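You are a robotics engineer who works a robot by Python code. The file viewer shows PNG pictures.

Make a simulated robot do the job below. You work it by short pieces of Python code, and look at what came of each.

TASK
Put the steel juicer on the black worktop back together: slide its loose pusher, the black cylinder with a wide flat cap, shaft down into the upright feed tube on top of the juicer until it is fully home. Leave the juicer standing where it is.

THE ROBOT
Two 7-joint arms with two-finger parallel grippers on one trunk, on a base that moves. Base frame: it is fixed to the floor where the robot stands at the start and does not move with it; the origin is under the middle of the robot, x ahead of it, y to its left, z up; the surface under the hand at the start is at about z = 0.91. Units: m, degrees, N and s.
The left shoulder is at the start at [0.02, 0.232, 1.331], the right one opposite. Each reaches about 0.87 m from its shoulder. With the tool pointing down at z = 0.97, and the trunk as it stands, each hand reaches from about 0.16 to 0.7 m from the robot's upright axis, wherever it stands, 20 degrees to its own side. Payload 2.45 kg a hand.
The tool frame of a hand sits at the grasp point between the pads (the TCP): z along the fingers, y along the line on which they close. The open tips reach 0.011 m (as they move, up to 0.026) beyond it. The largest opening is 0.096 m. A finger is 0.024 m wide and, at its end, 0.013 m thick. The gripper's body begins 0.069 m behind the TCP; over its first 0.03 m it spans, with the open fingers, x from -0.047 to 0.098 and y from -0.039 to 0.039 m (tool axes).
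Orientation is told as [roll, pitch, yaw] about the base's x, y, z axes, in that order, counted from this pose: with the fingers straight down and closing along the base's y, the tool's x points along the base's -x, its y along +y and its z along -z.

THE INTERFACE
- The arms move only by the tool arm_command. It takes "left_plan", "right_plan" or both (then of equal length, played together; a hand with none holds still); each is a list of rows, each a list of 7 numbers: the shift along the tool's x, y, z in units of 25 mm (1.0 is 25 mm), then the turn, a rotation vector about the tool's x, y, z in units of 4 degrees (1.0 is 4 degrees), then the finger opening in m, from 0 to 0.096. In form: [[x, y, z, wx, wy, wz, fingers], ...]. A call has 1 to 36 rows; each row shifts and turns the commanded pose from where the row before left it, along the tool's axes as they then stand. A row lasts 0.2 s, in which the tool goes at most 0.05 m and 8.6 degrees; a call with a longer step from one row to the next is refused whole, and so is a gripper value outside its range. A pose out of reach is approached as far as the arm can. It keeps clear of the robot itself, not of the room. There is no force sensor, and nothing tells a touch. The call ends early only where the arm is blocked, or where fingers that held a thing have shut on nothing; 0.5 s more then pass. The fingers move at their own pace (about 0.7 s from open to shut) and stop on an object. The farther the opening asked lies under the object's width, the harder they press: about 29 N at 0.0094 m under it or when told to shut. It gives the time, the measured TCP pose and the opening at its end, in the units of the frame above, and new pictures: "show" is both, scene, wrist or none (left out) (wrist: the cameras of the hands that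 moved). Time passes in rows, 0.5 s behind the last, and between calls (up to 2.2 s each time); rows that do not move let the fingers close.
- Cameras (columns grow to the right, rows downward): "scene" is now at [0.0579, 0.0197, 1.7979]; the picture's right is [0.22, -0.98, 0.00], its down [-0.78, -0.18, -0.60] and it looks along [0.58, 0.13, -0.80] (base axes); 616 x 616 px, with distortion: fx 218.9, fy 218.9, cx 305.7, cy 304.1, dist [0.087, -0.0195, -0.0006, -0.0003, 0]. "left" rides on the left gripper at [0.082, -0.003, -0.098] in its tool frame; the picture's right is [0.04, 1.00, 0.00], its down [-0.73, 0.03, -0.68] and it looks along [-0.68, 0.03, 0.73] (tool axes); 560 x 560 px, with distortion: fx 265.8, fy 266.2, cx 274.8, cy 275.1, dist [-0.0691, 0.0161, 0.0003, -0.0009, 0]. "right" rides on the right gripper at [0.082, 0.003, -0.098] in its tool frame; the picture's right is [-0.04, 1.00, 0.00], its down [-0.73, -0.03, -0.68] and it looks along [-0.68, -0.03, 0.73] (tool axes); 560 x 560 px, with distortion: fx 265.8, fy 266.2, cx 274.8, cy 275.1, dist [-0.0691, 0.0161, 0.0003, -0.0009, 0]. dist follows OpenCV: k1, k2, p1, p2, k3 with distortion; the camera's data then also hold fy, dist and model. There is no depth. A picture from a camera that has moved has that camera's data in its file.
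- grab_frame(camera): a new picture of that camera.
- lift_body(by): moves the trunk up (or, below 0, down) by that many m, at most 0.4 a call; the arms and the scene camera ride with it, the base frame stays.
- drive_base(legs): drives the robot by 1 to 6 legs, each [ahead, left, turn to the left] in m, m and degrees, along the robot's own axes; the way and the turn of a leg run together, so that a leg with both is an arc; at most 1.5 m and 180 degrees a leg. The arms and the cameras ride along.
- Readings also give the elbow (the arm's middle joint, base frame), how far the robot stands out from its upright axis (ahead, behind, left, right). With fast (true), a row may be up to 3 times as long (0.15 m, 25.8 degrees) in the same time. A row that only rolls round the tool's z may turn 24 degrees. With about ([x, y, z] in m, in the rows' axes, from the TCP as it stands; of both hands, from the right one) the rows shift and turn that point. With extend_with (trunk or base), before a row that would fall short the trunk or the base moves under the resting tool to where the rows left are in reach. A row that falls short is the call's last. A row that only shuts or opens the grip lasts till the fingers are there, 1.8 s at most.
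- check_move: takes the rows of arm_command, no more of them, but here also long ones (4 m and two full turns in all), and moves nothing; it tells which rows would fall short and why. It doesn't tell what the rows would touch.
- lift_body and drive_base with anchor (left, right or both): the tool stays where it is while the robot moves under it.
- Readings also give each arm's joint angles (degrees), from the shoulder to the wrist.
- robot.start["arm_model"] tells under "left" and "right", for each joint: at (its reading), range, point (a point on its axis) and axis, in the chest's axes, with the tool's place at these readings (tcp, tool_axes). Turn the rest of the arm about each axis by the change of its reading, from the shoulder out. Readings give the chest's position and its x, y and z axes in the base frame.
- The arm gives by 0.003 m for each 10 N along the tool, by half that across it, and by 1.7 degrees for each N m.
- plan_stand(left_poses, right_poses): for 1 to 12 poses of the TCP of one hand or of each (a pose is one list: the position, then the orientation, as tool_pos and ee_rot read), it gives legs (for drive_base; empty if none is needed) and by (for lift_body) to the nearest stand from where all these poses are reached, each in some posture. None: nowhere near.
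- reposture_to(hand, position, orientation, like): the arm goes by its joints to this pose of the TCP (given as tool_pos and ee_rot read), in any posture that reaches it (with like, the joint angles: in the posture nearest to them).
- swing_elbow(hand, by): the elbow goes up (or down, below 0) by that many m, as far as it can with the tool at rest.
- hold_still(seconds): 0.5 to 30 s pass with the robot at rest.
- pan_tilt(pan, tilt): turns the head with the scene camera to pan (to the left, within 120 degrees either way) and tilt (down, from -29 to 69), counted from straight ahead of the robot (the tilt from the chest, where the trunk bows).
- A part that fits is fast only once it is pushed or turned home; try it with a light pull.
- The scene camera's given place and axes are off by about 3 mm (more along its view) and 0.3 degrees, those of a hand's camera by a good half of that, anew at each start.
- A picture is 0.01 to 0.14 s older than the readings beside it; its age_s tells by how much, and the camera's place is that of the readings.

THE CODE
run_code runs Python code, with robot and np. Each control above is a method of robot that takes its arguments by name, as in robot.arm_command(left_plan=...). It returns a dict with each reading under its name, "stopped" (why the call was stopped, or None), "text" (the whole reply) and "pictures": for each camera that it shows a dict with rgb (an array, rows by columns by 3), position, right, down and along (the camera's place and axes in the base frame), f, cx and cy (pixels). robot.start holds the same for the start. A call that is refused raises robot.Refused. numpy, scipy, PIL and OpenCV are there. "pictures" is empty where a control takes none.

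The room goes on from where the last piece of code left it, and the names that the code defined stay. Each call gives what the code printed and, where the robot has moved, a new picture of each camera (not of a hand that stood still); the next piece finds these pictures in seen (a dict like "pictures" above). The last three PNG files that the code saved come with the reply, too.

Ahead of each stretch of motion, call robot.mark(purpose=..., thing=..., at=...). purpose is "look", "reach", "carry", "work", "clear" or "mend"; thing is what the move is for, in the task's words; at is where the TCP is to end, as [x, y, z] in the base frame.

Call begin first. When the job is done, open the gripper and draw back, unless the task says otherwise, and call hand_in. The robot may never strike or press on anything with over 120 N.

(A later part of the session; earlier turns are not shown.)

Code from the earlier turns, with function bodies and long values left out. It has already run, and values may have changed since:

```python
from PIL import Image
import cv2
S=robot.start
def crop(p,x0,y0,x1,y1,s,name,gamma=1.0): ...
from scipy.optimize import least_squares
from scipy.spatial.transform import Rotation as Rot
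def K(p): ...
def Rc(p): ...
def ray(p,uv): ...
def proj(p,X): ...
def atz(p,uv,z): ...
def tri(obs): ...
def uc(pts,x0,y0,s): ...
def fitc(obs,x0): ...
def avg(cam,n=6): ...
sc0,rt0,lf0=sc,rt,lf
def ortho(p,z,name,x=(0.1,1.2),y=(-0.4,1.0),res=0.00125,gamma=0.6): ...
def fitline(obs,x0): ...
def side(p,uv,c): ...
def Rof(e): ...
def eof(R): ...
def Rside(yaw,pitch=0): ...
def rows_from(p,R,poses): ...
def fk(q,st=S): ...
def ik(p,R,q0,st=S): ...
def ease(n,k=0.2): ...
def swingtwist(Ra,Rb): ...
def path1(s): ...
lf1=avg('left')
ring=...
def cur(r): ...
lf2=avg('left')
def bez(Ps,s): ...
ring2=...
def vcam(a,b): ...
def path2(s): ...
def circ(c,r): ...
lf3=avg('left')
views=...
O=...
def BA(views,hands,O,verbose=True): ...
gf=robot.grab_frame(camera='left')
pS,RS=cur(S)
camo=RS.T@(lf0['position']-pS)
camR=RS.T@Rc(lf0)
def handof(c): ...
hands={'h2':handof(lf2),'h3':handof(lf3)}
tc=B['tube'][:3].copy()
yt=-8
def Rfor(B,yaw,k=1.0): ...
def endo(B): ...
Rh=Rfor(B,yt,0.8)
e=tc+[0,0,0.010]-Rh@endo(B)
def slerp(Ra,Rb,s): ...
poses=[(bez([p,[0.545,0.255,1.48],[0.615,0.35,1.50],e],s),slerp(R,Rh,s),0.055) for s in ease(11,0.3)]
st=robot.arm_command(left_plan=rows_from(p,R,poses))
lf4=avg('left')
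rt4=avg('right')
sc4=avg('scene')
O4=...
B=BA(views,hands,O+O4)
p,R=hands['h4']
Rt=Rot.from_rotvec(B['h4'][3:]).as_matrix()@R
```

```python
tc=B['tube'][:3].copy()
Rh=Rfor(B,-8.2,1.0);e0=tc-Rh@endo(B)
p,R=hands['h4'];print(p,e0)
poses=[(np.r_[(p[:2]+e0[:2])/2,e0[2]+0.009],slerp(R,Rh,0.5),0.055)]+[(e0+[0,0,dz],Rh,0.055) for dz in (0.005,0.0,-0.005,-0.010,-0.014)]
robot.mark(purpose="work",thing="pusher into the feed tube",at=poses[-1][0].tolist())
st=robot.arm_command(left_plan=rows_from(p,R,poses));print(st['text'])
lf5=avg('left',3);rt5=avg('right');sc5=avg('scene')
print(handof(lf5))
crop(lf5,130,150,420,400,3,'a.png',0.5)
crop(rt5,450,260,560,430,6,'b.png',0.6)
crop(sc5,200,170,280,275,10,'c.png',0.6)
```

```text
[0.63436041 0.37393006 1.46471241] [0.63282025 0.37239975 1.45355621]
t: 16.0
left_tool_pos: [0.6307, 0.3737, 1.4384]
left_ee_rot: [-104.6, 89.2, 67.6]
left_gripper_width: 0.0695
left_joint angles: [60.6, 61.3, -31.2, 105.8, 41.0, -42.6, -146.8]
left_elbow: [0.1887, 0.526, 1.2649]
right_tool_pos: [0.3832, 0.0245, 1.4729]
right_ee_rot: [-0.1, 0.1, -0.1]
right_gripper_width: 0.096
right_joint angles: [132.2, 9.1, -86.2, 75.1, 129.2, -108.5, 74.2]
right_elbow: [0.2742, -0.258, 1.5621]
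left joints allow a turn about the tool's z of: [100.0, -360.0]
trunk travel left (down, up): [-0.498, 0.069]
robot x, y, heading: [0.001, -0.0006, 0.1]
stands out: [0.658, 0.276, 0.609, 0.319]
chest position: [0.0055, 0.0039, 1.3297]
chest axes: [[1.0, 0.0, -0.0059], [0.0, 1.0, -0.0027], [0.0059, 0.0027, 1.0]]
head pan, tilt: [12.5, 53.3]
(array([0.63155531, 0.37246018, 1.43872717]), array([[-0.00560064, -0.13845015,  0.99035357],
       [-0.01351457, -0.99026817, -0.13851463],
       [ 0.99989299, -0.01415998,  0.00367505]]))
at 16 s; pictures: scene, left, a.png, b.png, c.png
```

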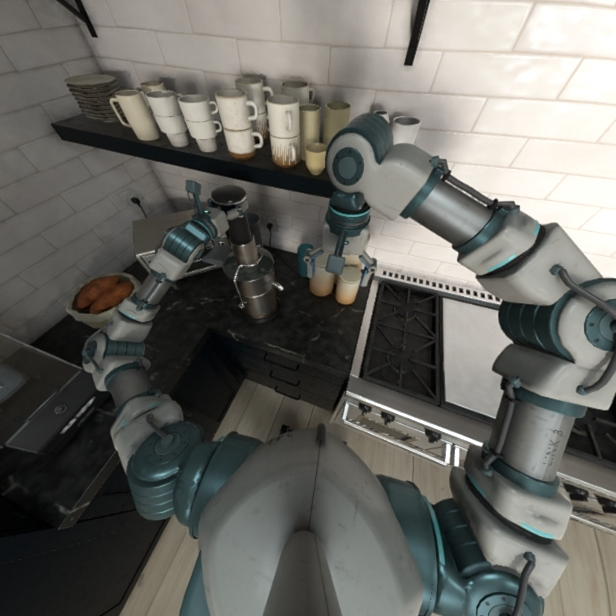

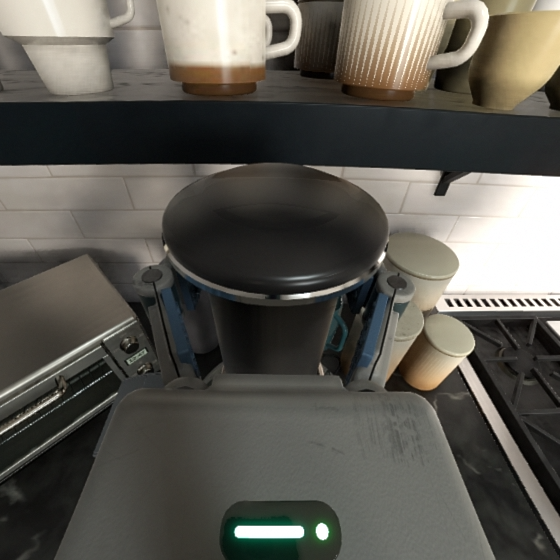

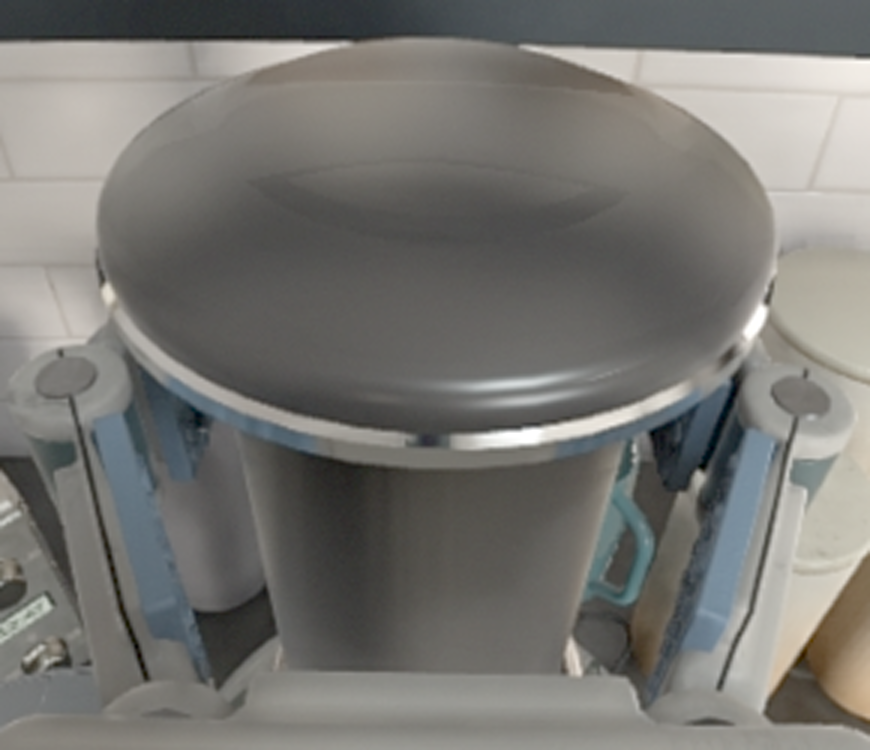

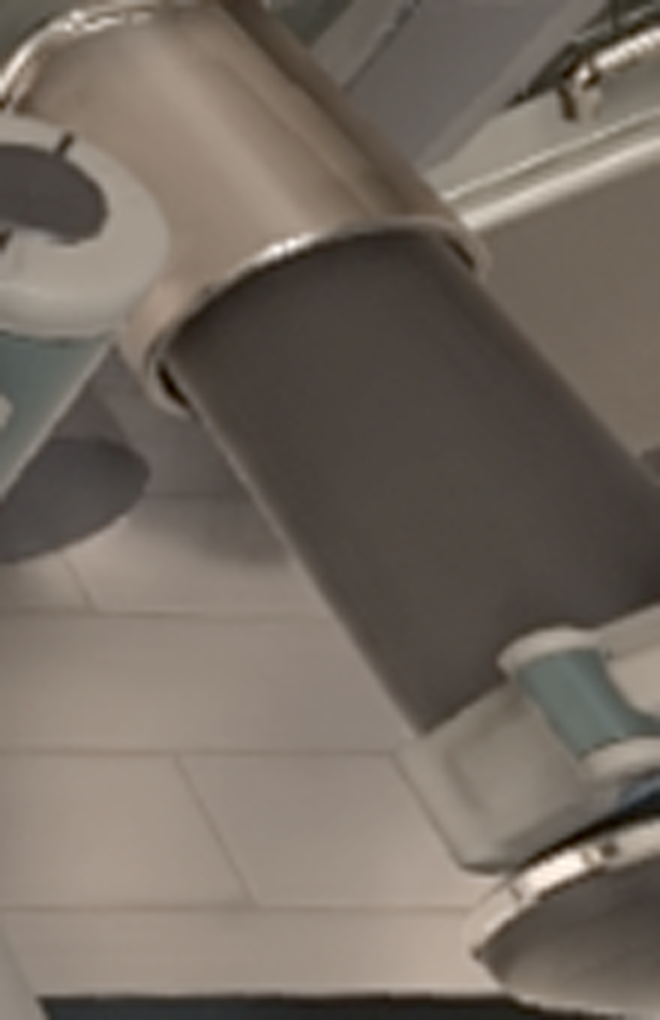

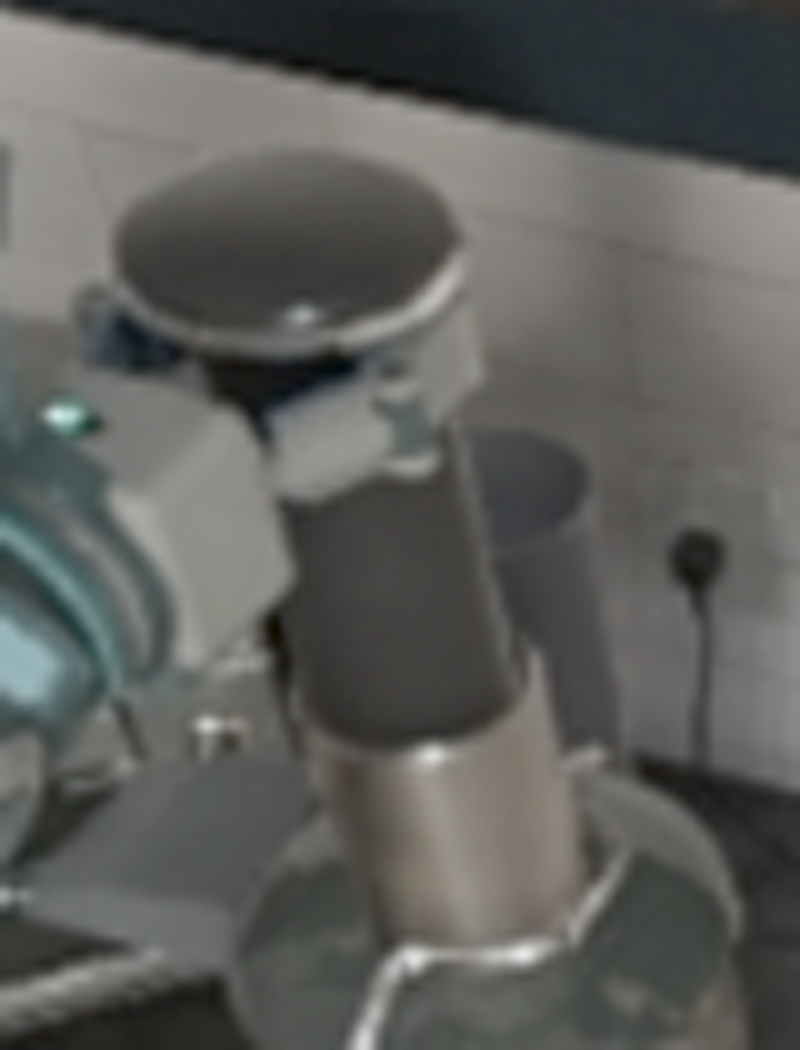

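```python
p,R=handof(lf5)
e=np.array([0.6322,0.3724,1.3335])
poses=[(p+(e-p)*s,R,0.055) for s in ease(11,0.3)]
robot.mark(purpose="work",thing="pusher into the feed tube",at=e.tolist())
st=robot.arm_command(left_plan=rows_from(p,R,poses));print(st['text'])
lf6=avg('left',3);rt6=avg('right');sc6=avg('scene')
print(handof(lf6))
crop(lf6,130,150,420,400,3,'a.png',0.5)
crop(rt6,450,260,560,380,8,'b.png',0.6)
crop(sc6,200,190,290,330,7,'c.png',0.6)
```

```text
t: 18.5
left_tool_pos: [0.6316, 0.3744, 1.3359]
left_ee_rot: [-101.5, 89.2, 70.7]
left_gripper_width: 0.0695
left_joint angles: [41.9, 61.5, -26.4, 108.4, 26.7, -32.7, -138.1]
left_elbow: [0.1574, 0.5266, 1.2163]
right_tool_pos: [0.3834, 0.0244, 1.4729]
right_ee_rot: [-0.1, 0.1, -0.1]
right_gripper_width: 0.096
right_joint angles: [132.1, 9.1, -86.2, 75.2, 129.1, -108.5, 74.2]
right_elbow: [0.2742, -0.258, 1.5621]
left joints allow a turn about the tool's z of: [120.0, -360.0]
trunk travel left (down, up): [-0.498, 0.069]
robot x, y, heading: [0.001, -0.0006, 0.1]
stands out: [0.66, 0.276, 0.611, 0.319]
chest position: [0.0055, 0.0039, 1.33]
chest axes: [[1.0, 0.0, -0.006], [0.0, 1.0, -0.0027], [0.006, 0.0027, 1.0]]
head pan, tilt: [12.5, 53.3]
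(array([0.63309018, 0.37275552, 1.33390554]), array([[-0.00524689, -0.13505897,  0.99082367],
       [-0.01304808, -0.99074371, -0.13511717],
       [ 0.9999011 , -0.01363729,  0.00343606]]))
at 19 s; pictures: scene, left, a.png, b.png, c.png
```

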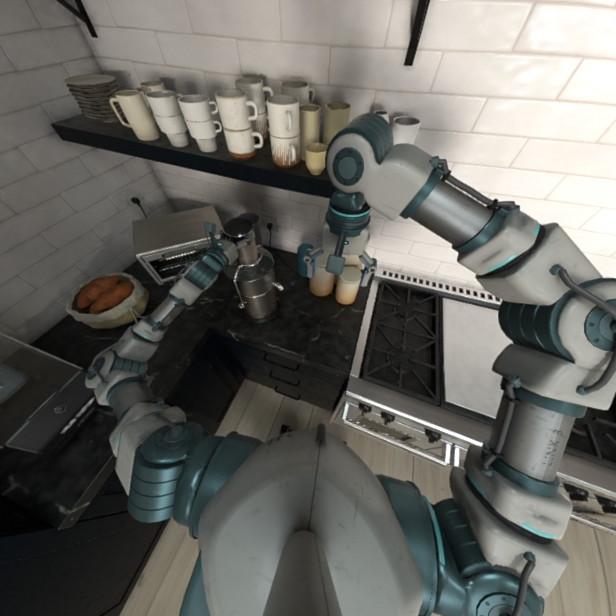

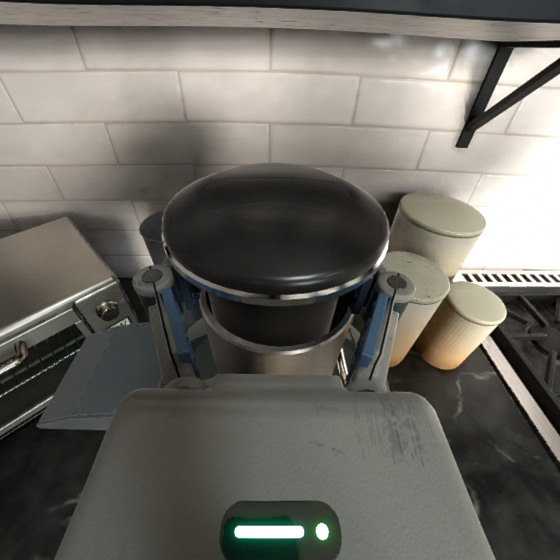

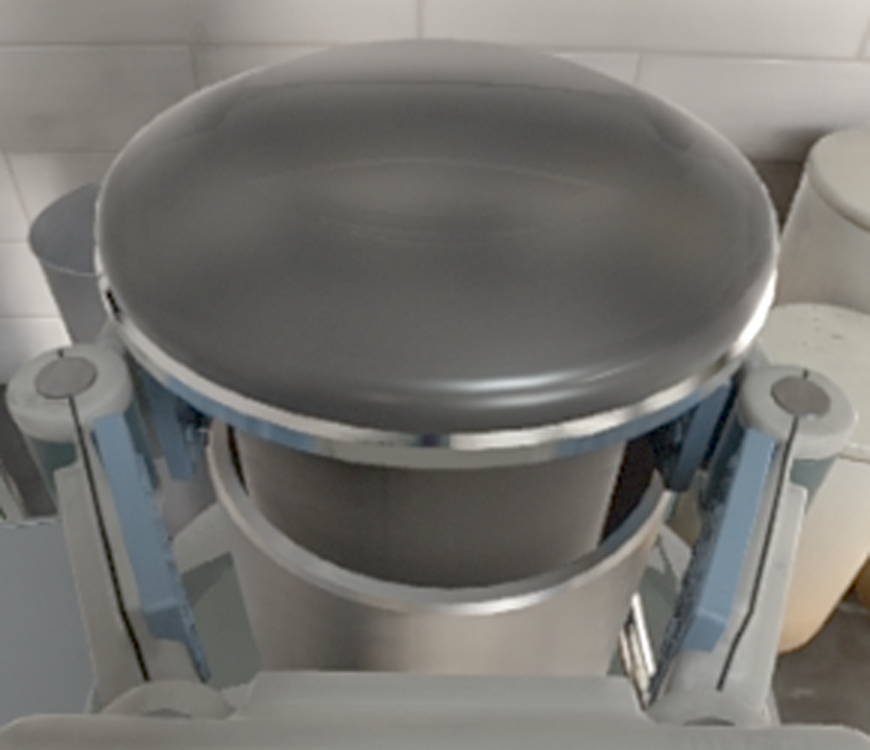

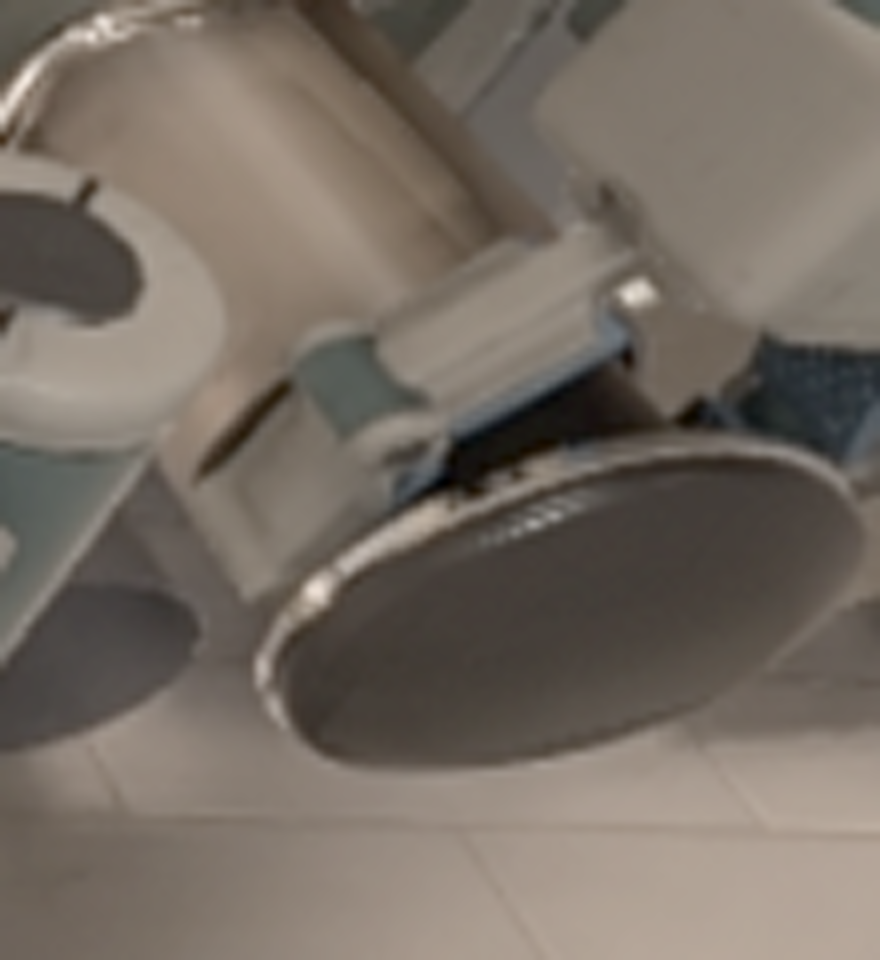

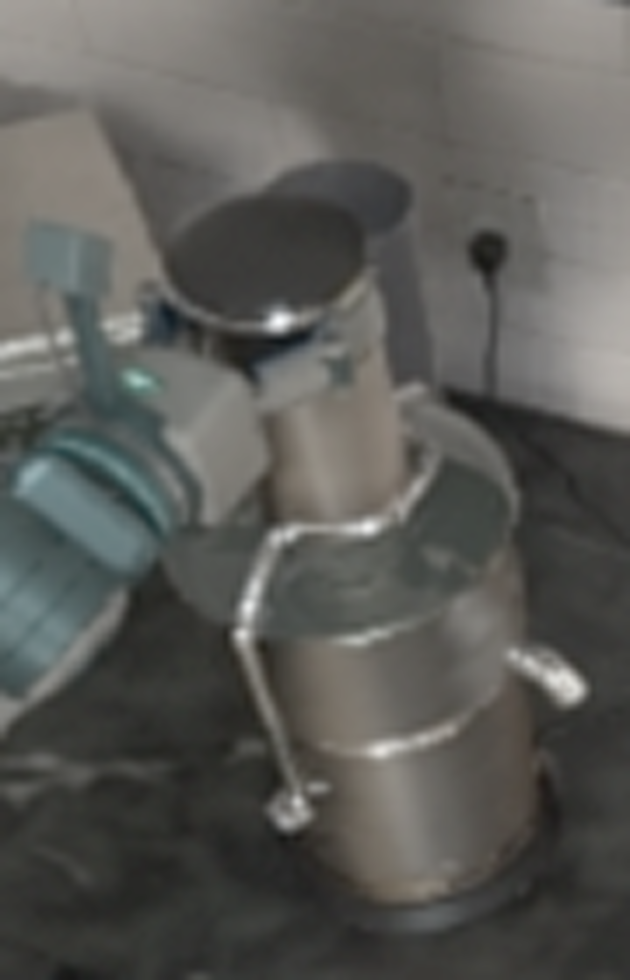

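```python
def tool_plane(c,uv,x):
    a,b=handof(c);M=Rc(c);pos=c['position']+M@B['l'][:3];d=(ray(c,uv)@M)@(M@Rot.from_rotvec(B['l'][3:]).as_matrix()).T
    o=b.T@(pos-a);d=d@b;return (o+d*((x-o[0])/d[:,0])[:,None])
print(tool_plane(lf1,[(176,226),(131,290),(377,232),(415,296)],0.012).round(4))
print(tool_plane(lf1,[(185,263),(157,328),(362,270),(388,335)],-0.012).round(4))
p,R=handof(lf6)
for nm,pts in (('out',[(206,445),(213,490),(245,535),(300,578),(380,607),(450,615),(520,607),(590,578),(645,535),(668,500)]),('in',[(226,435),(236,480),(270,525),(330,565),(400,585),(460,588),(530,578),(600,547),(640,505),(657,470)])):
  for x in (-0.016,-0.018,-0.02):
    X=tool_plane(lf6,uc(pts,130,150,3),x)
    s=least_squares(lambda q:np.linalg.norm(X[:,1:]-q[:2],axis=1)-q[2],[0,0,0.04]);print(nm,x,s.x.round(4),np.std(s.fun).round(4))
print('bar',tri([(sc0,uc([(345,728)],220,220,16)[0]),(rt0,uc([(848,580)],280,110,4)[0]),(lf0,uc([(555,388)],255,300,9)[0])]))
crop(lf1,70,200,480,410,3,'a.png',0.6)
```

```text
[[ 0.012  -0.0496  0.0085]
 [ 0.012  -0.0543 -0.0356]
 [ 0.012   0.051   0.0097]
 [ 0.012   0.0535 -0.0343]]
[[-0.012  -0.0496  0.0088]
 [-0.012  -0.051  -0.0351]
 [-0.012   0.049   0.0077]
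 [-0.012   0.0504 -0.0357]]
out -0.016 [ 0.0014 -0.0024  0.0414] 0.0002
out -0.018 [ 0.0015 -0.0004  0.0422] 0.0002
out -0.02 [0.0016 0.0016 0.0431] 0.0002
in -0.016 [ 0.0017 -0.0012  0.0385] 0.0002
in -0.018 [0.0019 0.0009 0.0393] 0.0002
in -0.02 [0.002  0.0029 0.0401] 0.0002
bar (array([0.57837242, 0.37534401, 1.23750976]), [array([-0.5,  1.2]), array([-0.7,  1.9]), array([-0.2,  0.9])])
at 19 s; pictures: a.png
```

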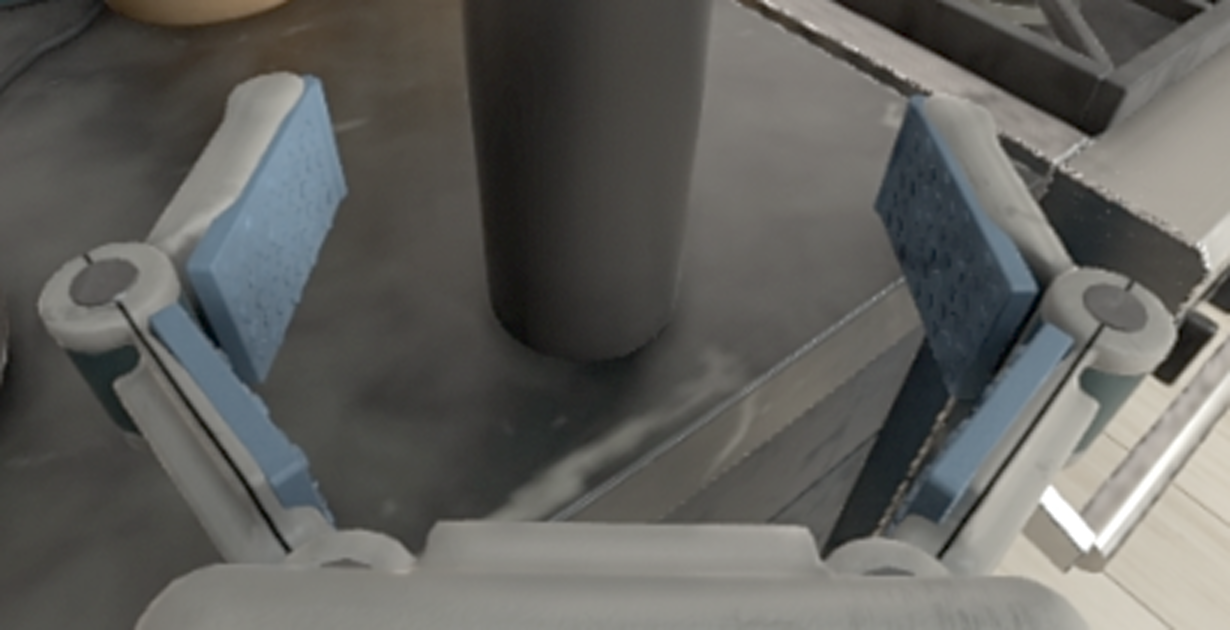

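```python
p1=p+R[:,1]*0.0017;e=np.r_[p1[:2],1.3035]
poses=[(p,R,0.092),(p1,R,0.092)]+[(p1+(e-p1)*s,R,0.092) for s in ease(6,0.3)]
robot.mark(purpose="work",thing="pusher into the feed tube",at=e.tolist())
st=robot.arm_command(left_plan=rows_from(p,R,poses));print(st['text'])
lf7=avg('left',3);rt7=avg('right');sc7=avg('scene')
print(handof(lf7))
crop(lf7,80,130,470,400,3,'a.png',0.5)
crop(rt7,450,260,560,380,8,'b.png',0.6)
crop(sc7,200,190,290,330,7,'c.png',0.6)
```

```text
t: 20.9
left_tool_pos: [0.6323, 0.3737, 1.3044]
left_ee_rot: [-104.7, 89.3, 67.3]
left_gripper_width: 0.0925
left_joint angles: [36.8, 60.3, -24.9, 108.3, 21.8, -30.2, -135.7]
left_elbow: [0.1504, 0.5232, 1.2046]
right_tool_pos: [0.3831, 0.0245, 1.4729]
right_ee_rot: [-0.1, 0.1, -0.1]
right_gripper_width: 0.096
right_joint angles: [132.1, 9.0, -86.2, 75.1, 129.1, -108.5, 74.1]
right_elbow: [0.2745, -0.2589, 1.5607]
left joints allow a turn about the tool's z of: [120.0, -360.0]
trunk travel left (down, up): [-0.498, 0.069]
robot x, y, heading: [0.001, -0.0006, 0.1]
stands out: [0.653, 0.276, 0.608, 0.319]
chest position: [0.0045, 0.0036, 1.33]
chest axes: [[1.0, 0.0, -0.0057], [0.0, 1.0, -0.0026], [0.0057, 0.0026, 1.0]]
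head pan, tilt: [12.5, 53.3]
(array([0.63424265, 0.37191178, 1.30432249]), array([[-0.00510228, -0.13697597,  0.99056123],
       [-0.01113435, -0.99050494, -0.13702554],
       [ 0.99992499, -0.0117284 ,  0.0035287 ]]))
at 21 s; pictures: scene, left, a.png, b.png, c.png
```

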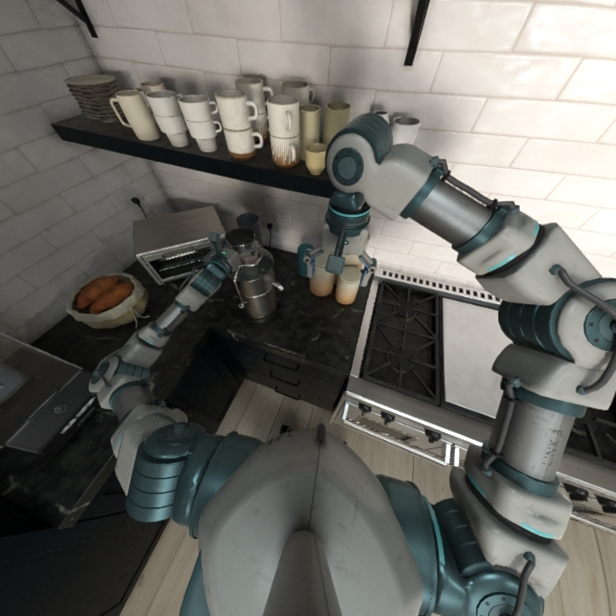

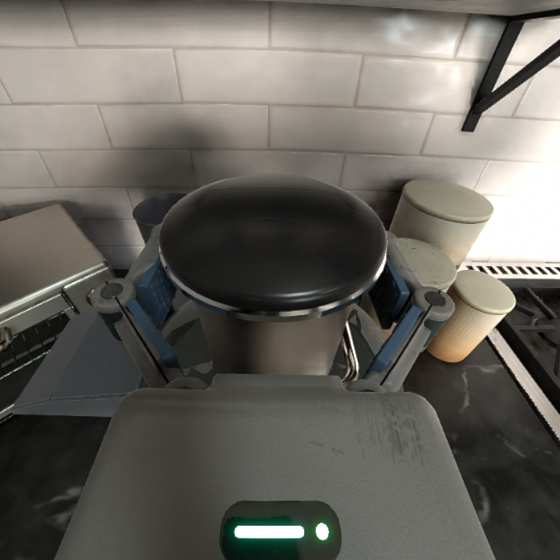

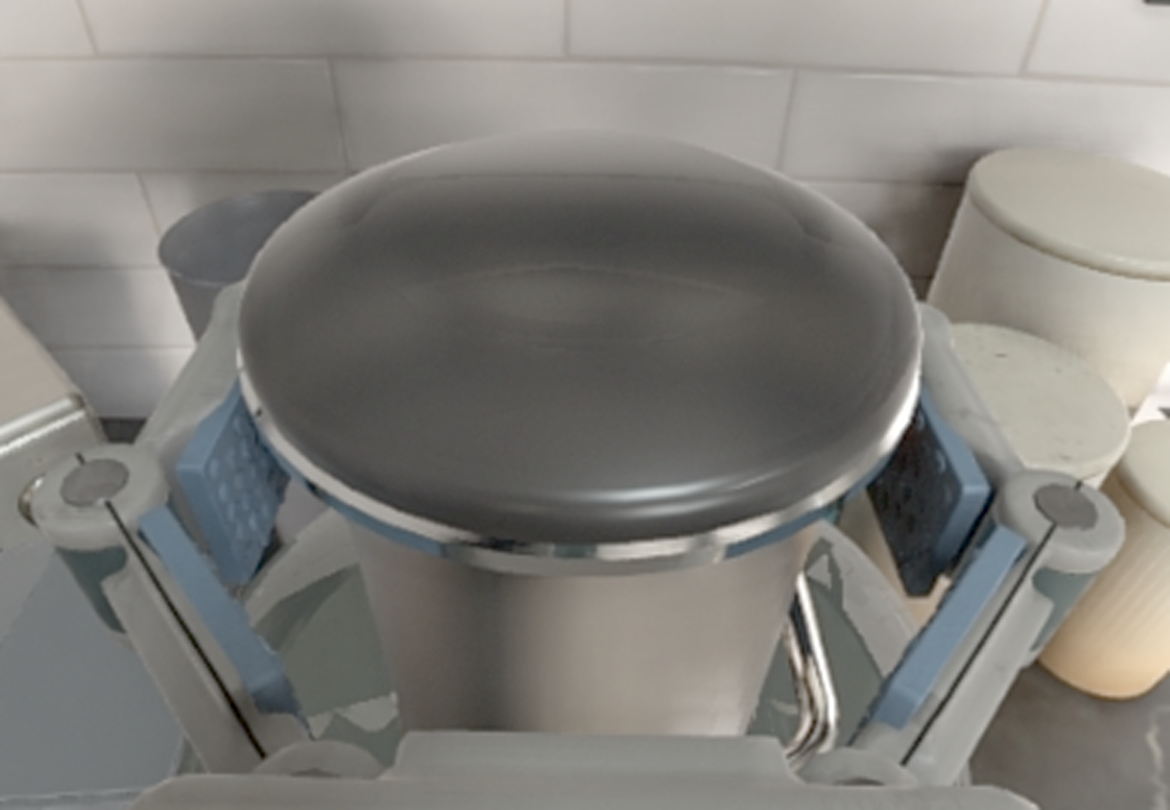

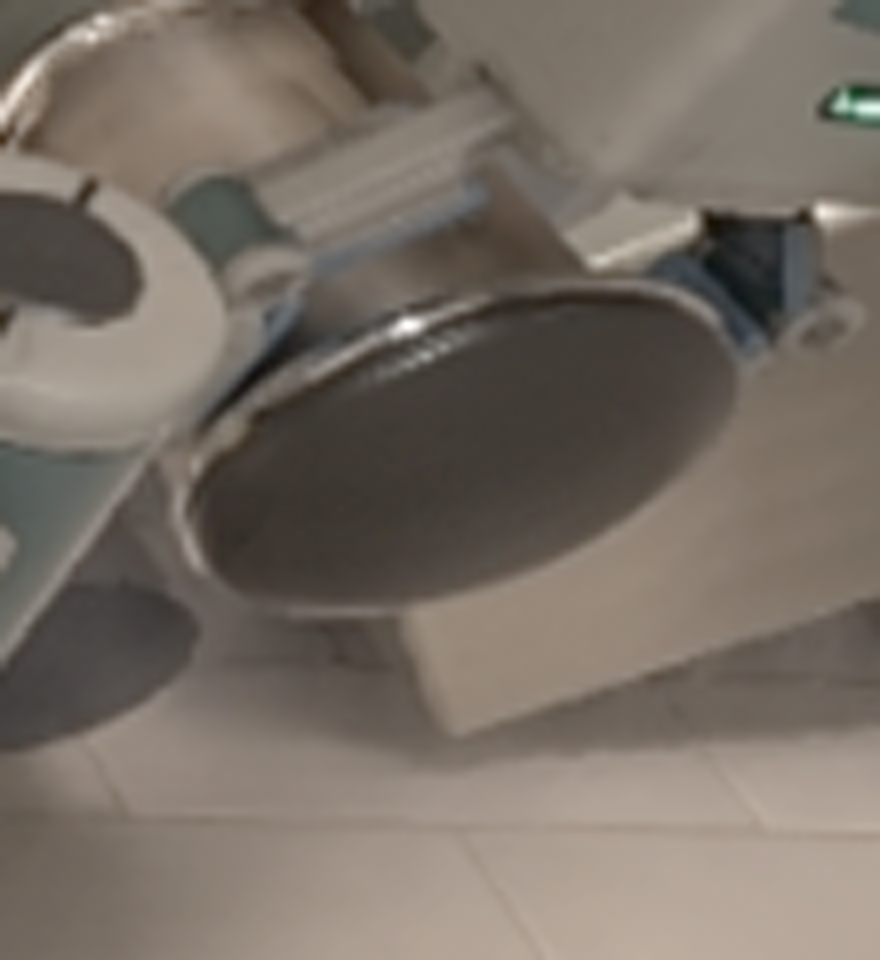

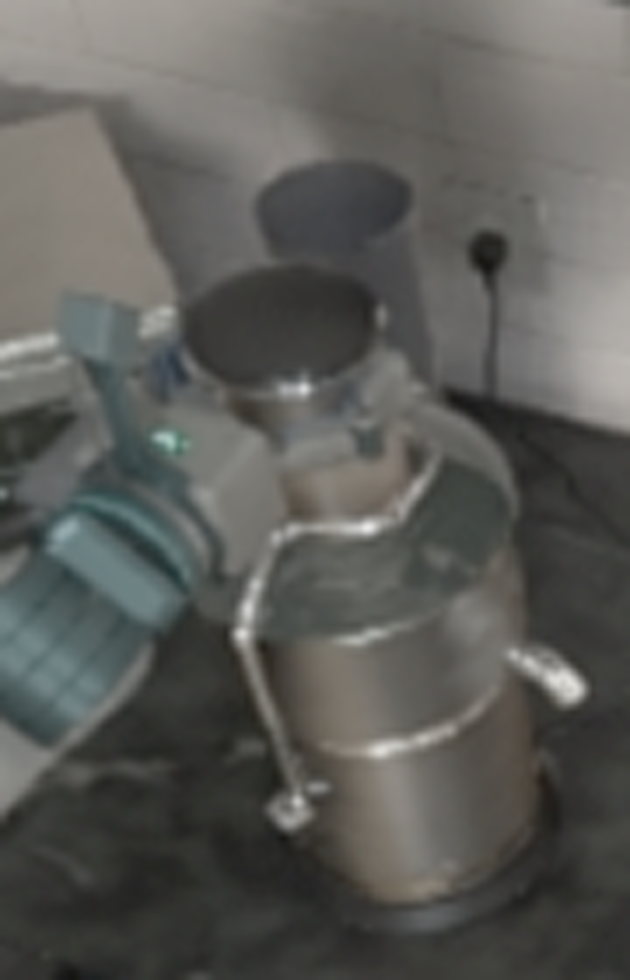

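```python
def fitR(c,uv,rad,x0):
    def f(q):
        X=tool_plane(c,uv,q[0]);return np.linalg.norm(X[:,1:]-q[1:],axis=1)-rad
    s=least_squares(f,x0);a,b=handof(c);return s.x.round(4),(a+b@s.x).round(4),np.std(s.fun).round(4)
ring7=uc([(238,375),(255,422),(290,470),(340,511),(400,544),(470,566),(550,576),(640,574),(720,562),(800,530),(855,492),(897,443),(918,395)],80,130,3)
print('cap now',fitR(lf7,ring7,0.0495,[0.013,0,0]))
print('cap held',fitR(lf6,ring2,0.0495,[0.013,0,0]))
print('rim',fitR(lf6,uc([(226,435),(236,480),(270,525),(330,565),(400,585),(460,588),(530,578),(600,547),(640,505),(657,470)],130,150,3),0.0385,[-0.017,0,0]))
```

```text
cap now (array([ 0.0157, -0.0017, -0.0015]), array([0.633 , 0.3736, 1.3201]), np.float64(0.0003))
cap held (array([ 0.0191, -0.0011,  0.0022]), array([0.6353, 0.3733, 1.3531]), np.float64(0.0003))
rim (array([-0.0159,  0.0017, -0.0013]), array([0.6316, 0.3714, 1.318 ]), np.float64(0.0002))
at 21 s; pictures: none, as the robot has not moved
```

```python
p,R=handof(lf7)
e=p-0.12*Rside(-7.9)[:,2]
poses=[(p,R,0.096)]+[(p+(e-p)*s,R,0.096) for s in ease(9,0.35)]
robot.mark(purpose="clear",thing="pusher",at=e.tolist())
st=robot.arm_command(left_plan=rows_from(p,R,poses));print(st['text'])
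lf8=avg('left');rt8=avg('right');sc8=avg('scene')
crop(lf8,185,100,365,300,5,'a.png',0.6)
crop(rt8,450,260,560,380,8,'b.png',0.6)
crop(sc8,200,200,360,360,6,'c.png',0.6)
```

```text
t: 23.3
left_tool_pos: [0.5124, 0.3881, 1.3049]
left_ee_rot: [-101.8, 89.4, 70.2]
left_gripper_width: 0.096
left_joint angles: [-8.6, 71.4, 14.9, 129.4, 17.6, -30.1, -123.2]
left_elbow: [0.0337, 0.5618, 1.2247]
right_tool_pos: [0.3831, 0.0243, 1.4729]
right_ee_rot: [-0.1, 0.1, -0.1]
right_gripper_width: 0.096
right_joint angles: [132.0, 9.1, -86.3, 74.9, 129.1, -108.5, 74.0]
right_elbow: [0.2745, -0.2589, 1.5607]
left joints allow a turn about the tool's z of: [80.0, -360.0]
trunk travel left (down, up): [-0.498, 0.069]
robot x, y, heading: [0.001, -0.0006, 0.1]
stands out: [0.532, 0.276, 0.642, 0.319]
chest position: [0.0045, 0.0034, 1.3303]
chest axes: [[1.0, -0.0001, -0.005], [0.0001, 1.0, -0.0028], [0.005, 0.0028, 1.0]]
head pan, tilt: [12.5, 53.3]
at 23 s; pictures: scene, left, a.png, b.png, c.png
```

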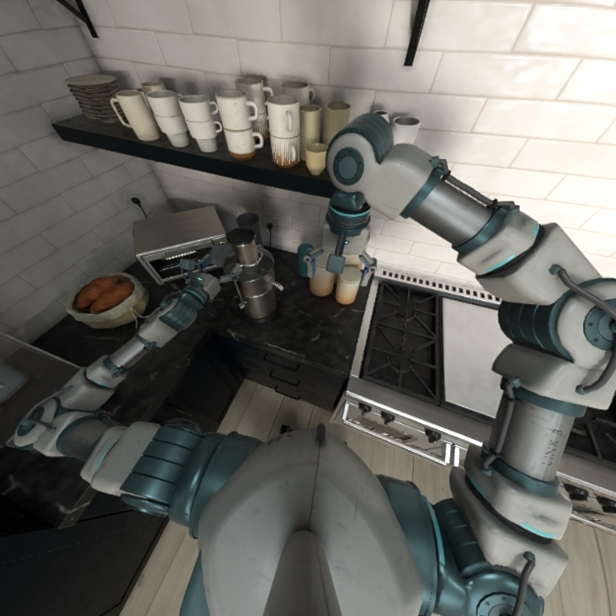

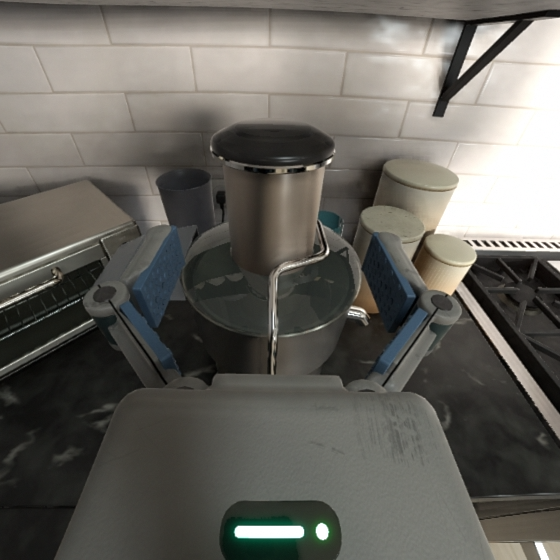

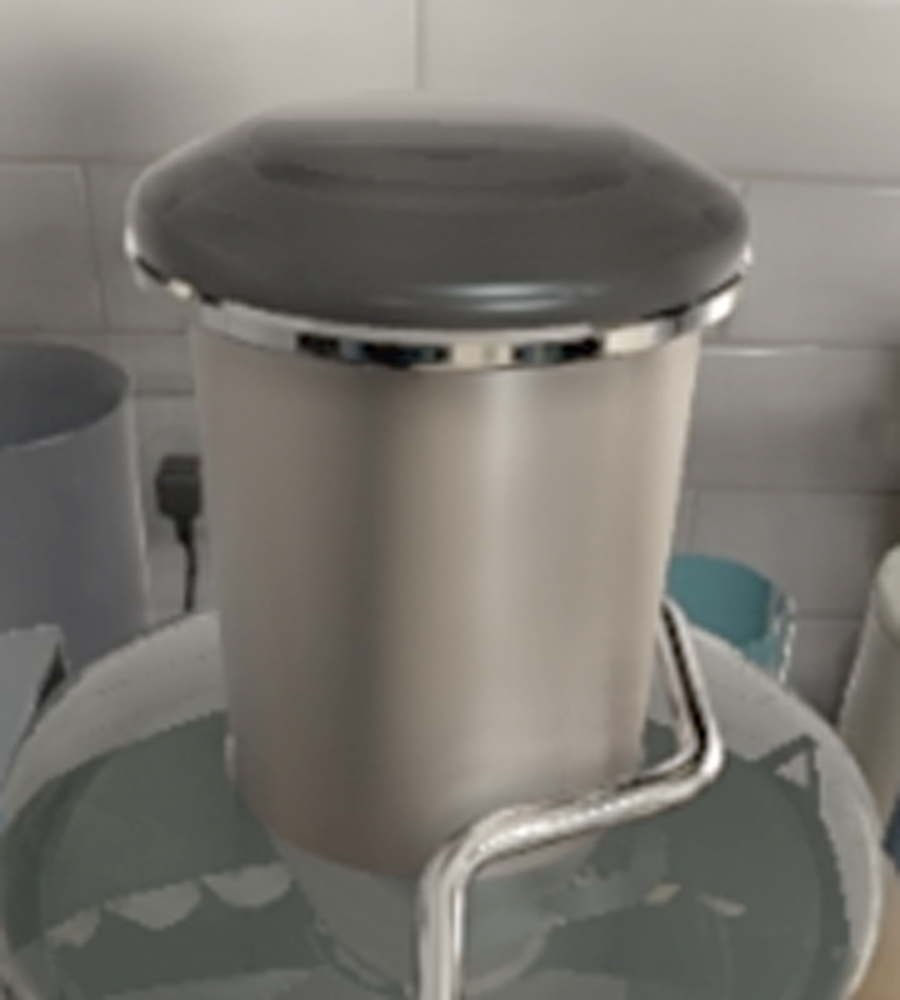

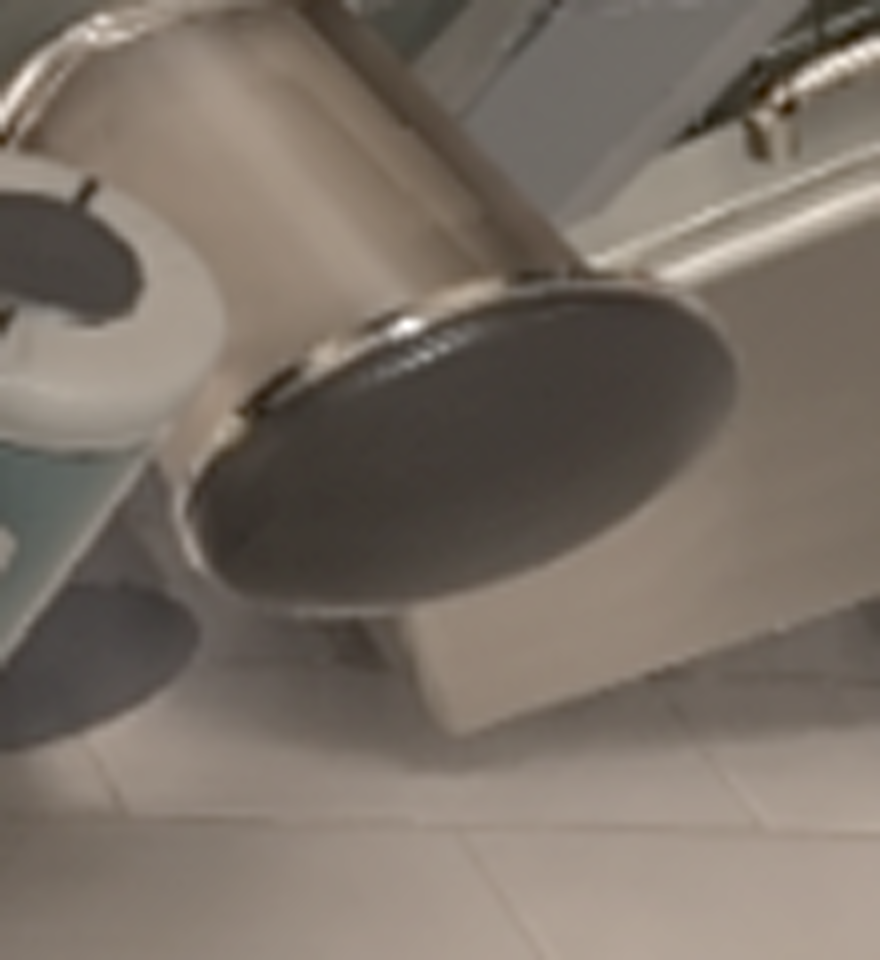

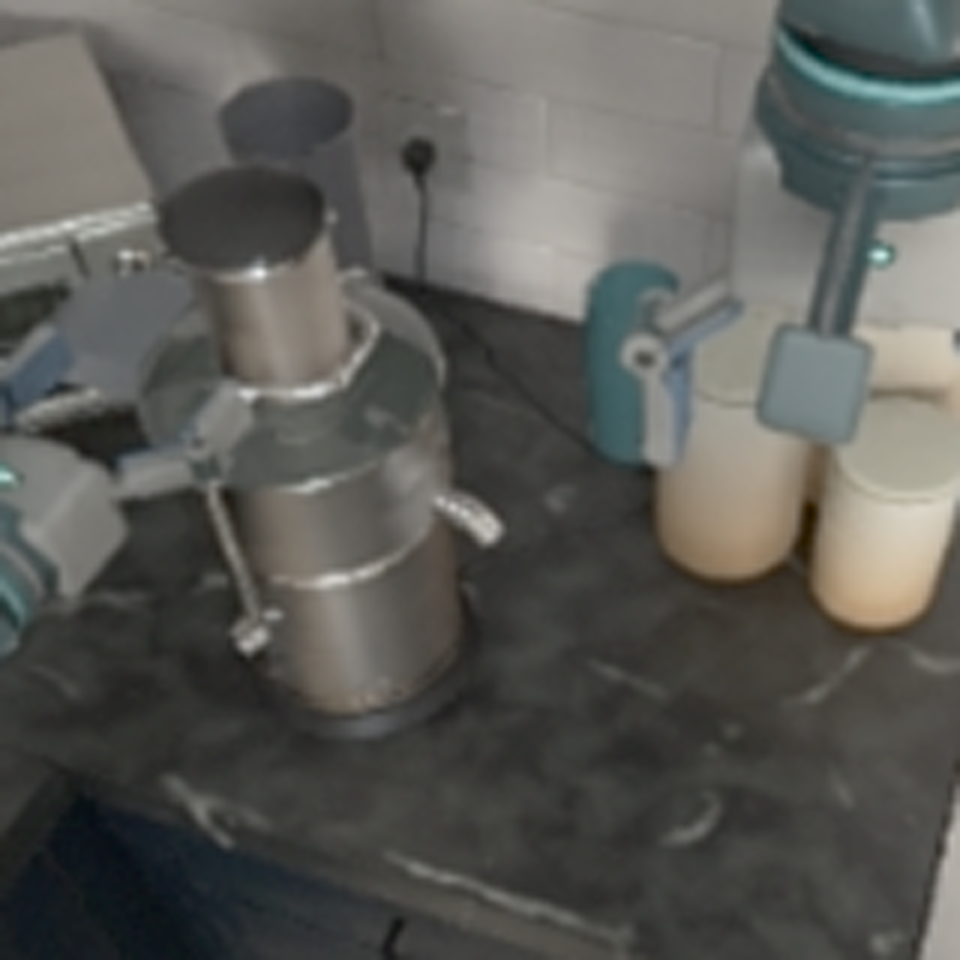

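```python
ring8=uc([(130,265),(152,292),(200,322),(270,348),(350,364),(440,371),(520,369),(600,361),(680,340),(725,315),(746,280)],185,100,5)
print('cap now',fitR(lf8,ring8,0.0495,[0.013,0,0.12]))
print('cap on table',fitR(lf1,ring,0.0495,[0.013,0,0.12]),'gripped',fitR(lf2,ring2,0.0495,[0.013,0,0]))
def corr(c,m):
    c=dict(c);M=Rc(c);c['position']=c['position']+M@B[m][:3];M=M@Rot.from_rotvec(B[m][3:]).as_matrix();c['right'],c['down'],c['along']=M.T;return c
def over(c,x0,y0,x1,y1,s,circs,name):
    im=cv2.resize(((c['rgb'][y0:y1,x0:x1]/255.)**0.6*255).astype(np.uint8),None,fx=s,fy=s,interpolation=cv2.INTER_CUBIC)
    for cc,rr,col in circs:
        for u in (proj(c,circ(cc,rr))-[x0,y0]+.5)*s-.5: cv2.circle(im,tuple(np.round(u).astype(int).tolist()),2,col,-1)
    Image.fromarray(im).save(name)
over(corr(lf8,'l'),200,115,345,205,8,[(tc,0.0425,(255,0,0))],'a.png')
over(corr(rt8,'r'),460,280,555,345,11,[(tc,0.0425,(255,0,0))],'b.png')
over(corr(rt5,'r'),460,280,555,345,11,[(tc,0.0425,(255,0,0))],'c.png')
```

```text
cap now (array([ 0.0138, -0.003 ,  0.1239]), array([0.6368, 0.3712, 1.3183]), np.float64(0.0004))
cap on table (array([ 0.0193, -0.0073,  0.1049]), array([0.4915, 0.1128, 1.0667]), np.float64(0.0004)) gripped (array([ 0.0191, -0.0011,  0.0022]), array([0.4918, 0.1162, 1.0677]), np.float64(0.0003))
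at 23 s; pictures: a.png, b.png, c.png
```

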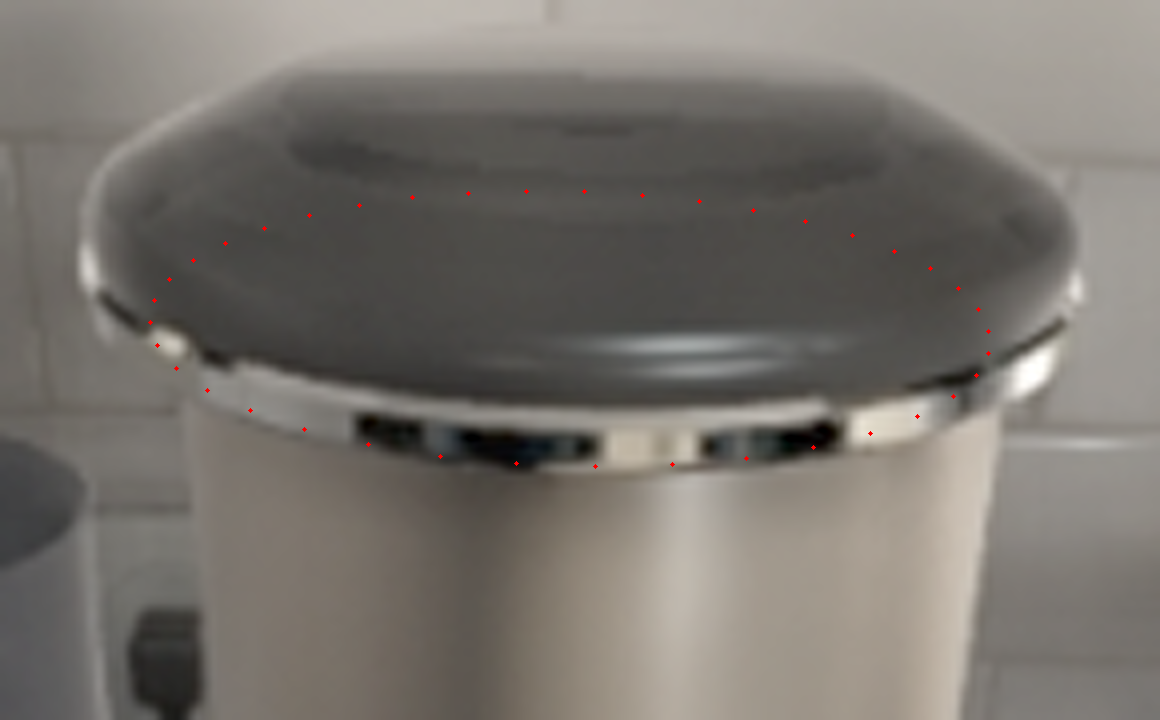

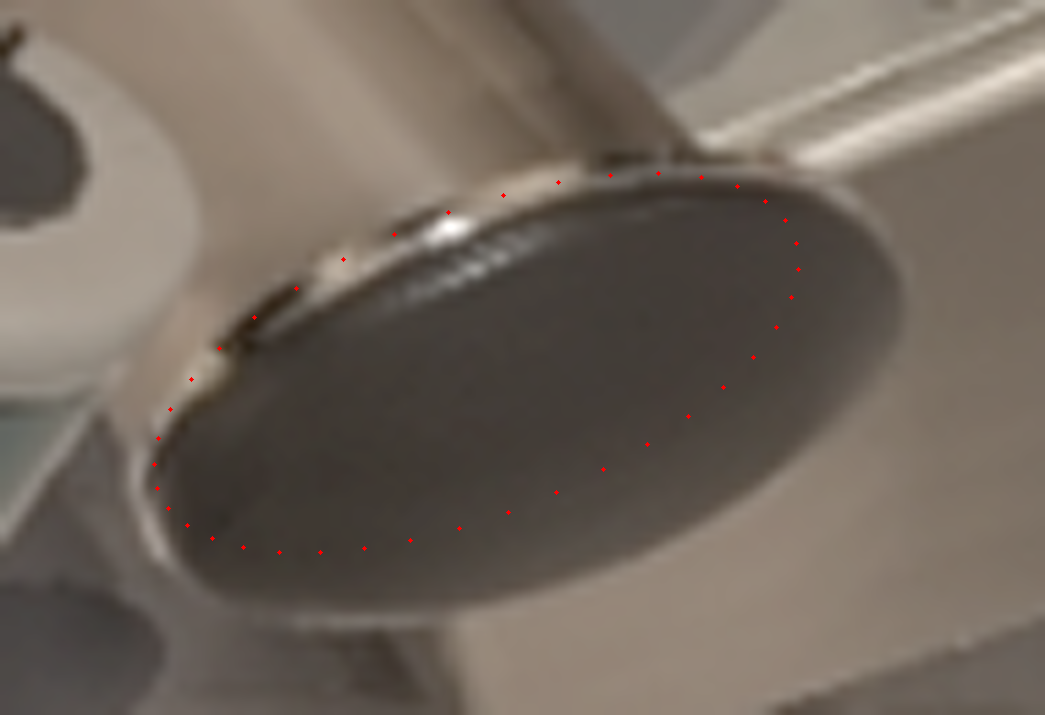

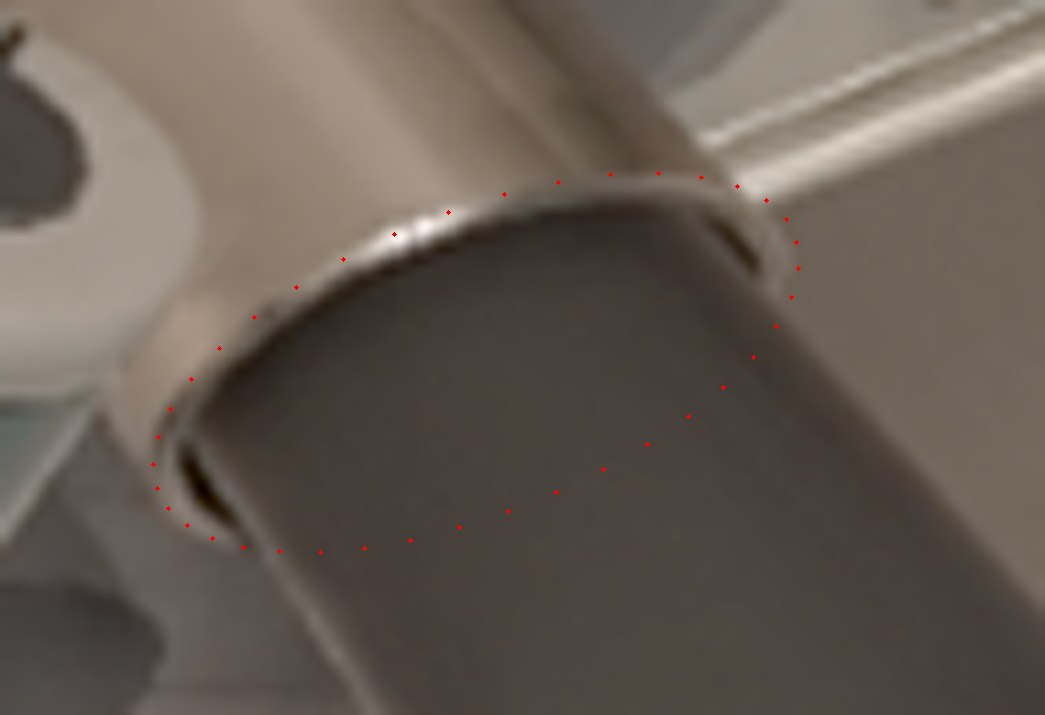

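```python
def hull(c,uv,ctr):
    d=ray(c,uv);t=np.linspace(0.03,0.6,6000)
    out=[]
    for r_ in np.arange(0,0.05,0.005):
        zz=[]
        for di in d:
            X=c['position']+t[:,None]*di;m=np.linalg.norm(X[:,:2]-ctr[:2],axis=1)<=r_+0.002
            if m.any(): zz.append(X[m,2].min()-ctr[2])
        out.append((round(r_+0.002,3),round(min(zz),4) if zz else None))
    return [(float(a),None if b is None else float(b)) for a,b in out]
print(hull(corr(lf1,'l'),uc([(75,170),(110,130),(190,92),(270,66),(340,55),(410,52),(480,56),(570,75),(650,115),(720,160)],185,105,5),np.array([0.4915,0.1128,1.0667])))
print(hull(corr(lf8,'l'),uc([(135,185),(180,150),(260,110),(350,93),(430,89),(520,95),(610,118),(690,160),(740,200)],185,100,5),np.array([0.6368,0.3712,1.3183])))
p,R=handof(lf8);print(p)
```

```text
[(0.002, 0.0237), (0.007, 0.0228), (0.012, 0.0218), (0.017, 0.0208), (0.022, 0.0197), (0.027, 0.0185), (0.032, 0.0171), (0.037, 0.0148), (0.042, 0.0129), (0.047, 0.01)]
[(0.002, None), (0.007, 0.0231), (0.012, 0.0221), (0.017, 0.0211), (0.022, 0.0201), (0.027, 0.0191), (0.032, 0.0178), (0.037, 0.0163), (0.042, 0.0133), (0.047, 0.0109)]
[0.51377187 0.3857287  1.3040776 ]
at 23 s; pictures: none, as the robot has not moved
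```

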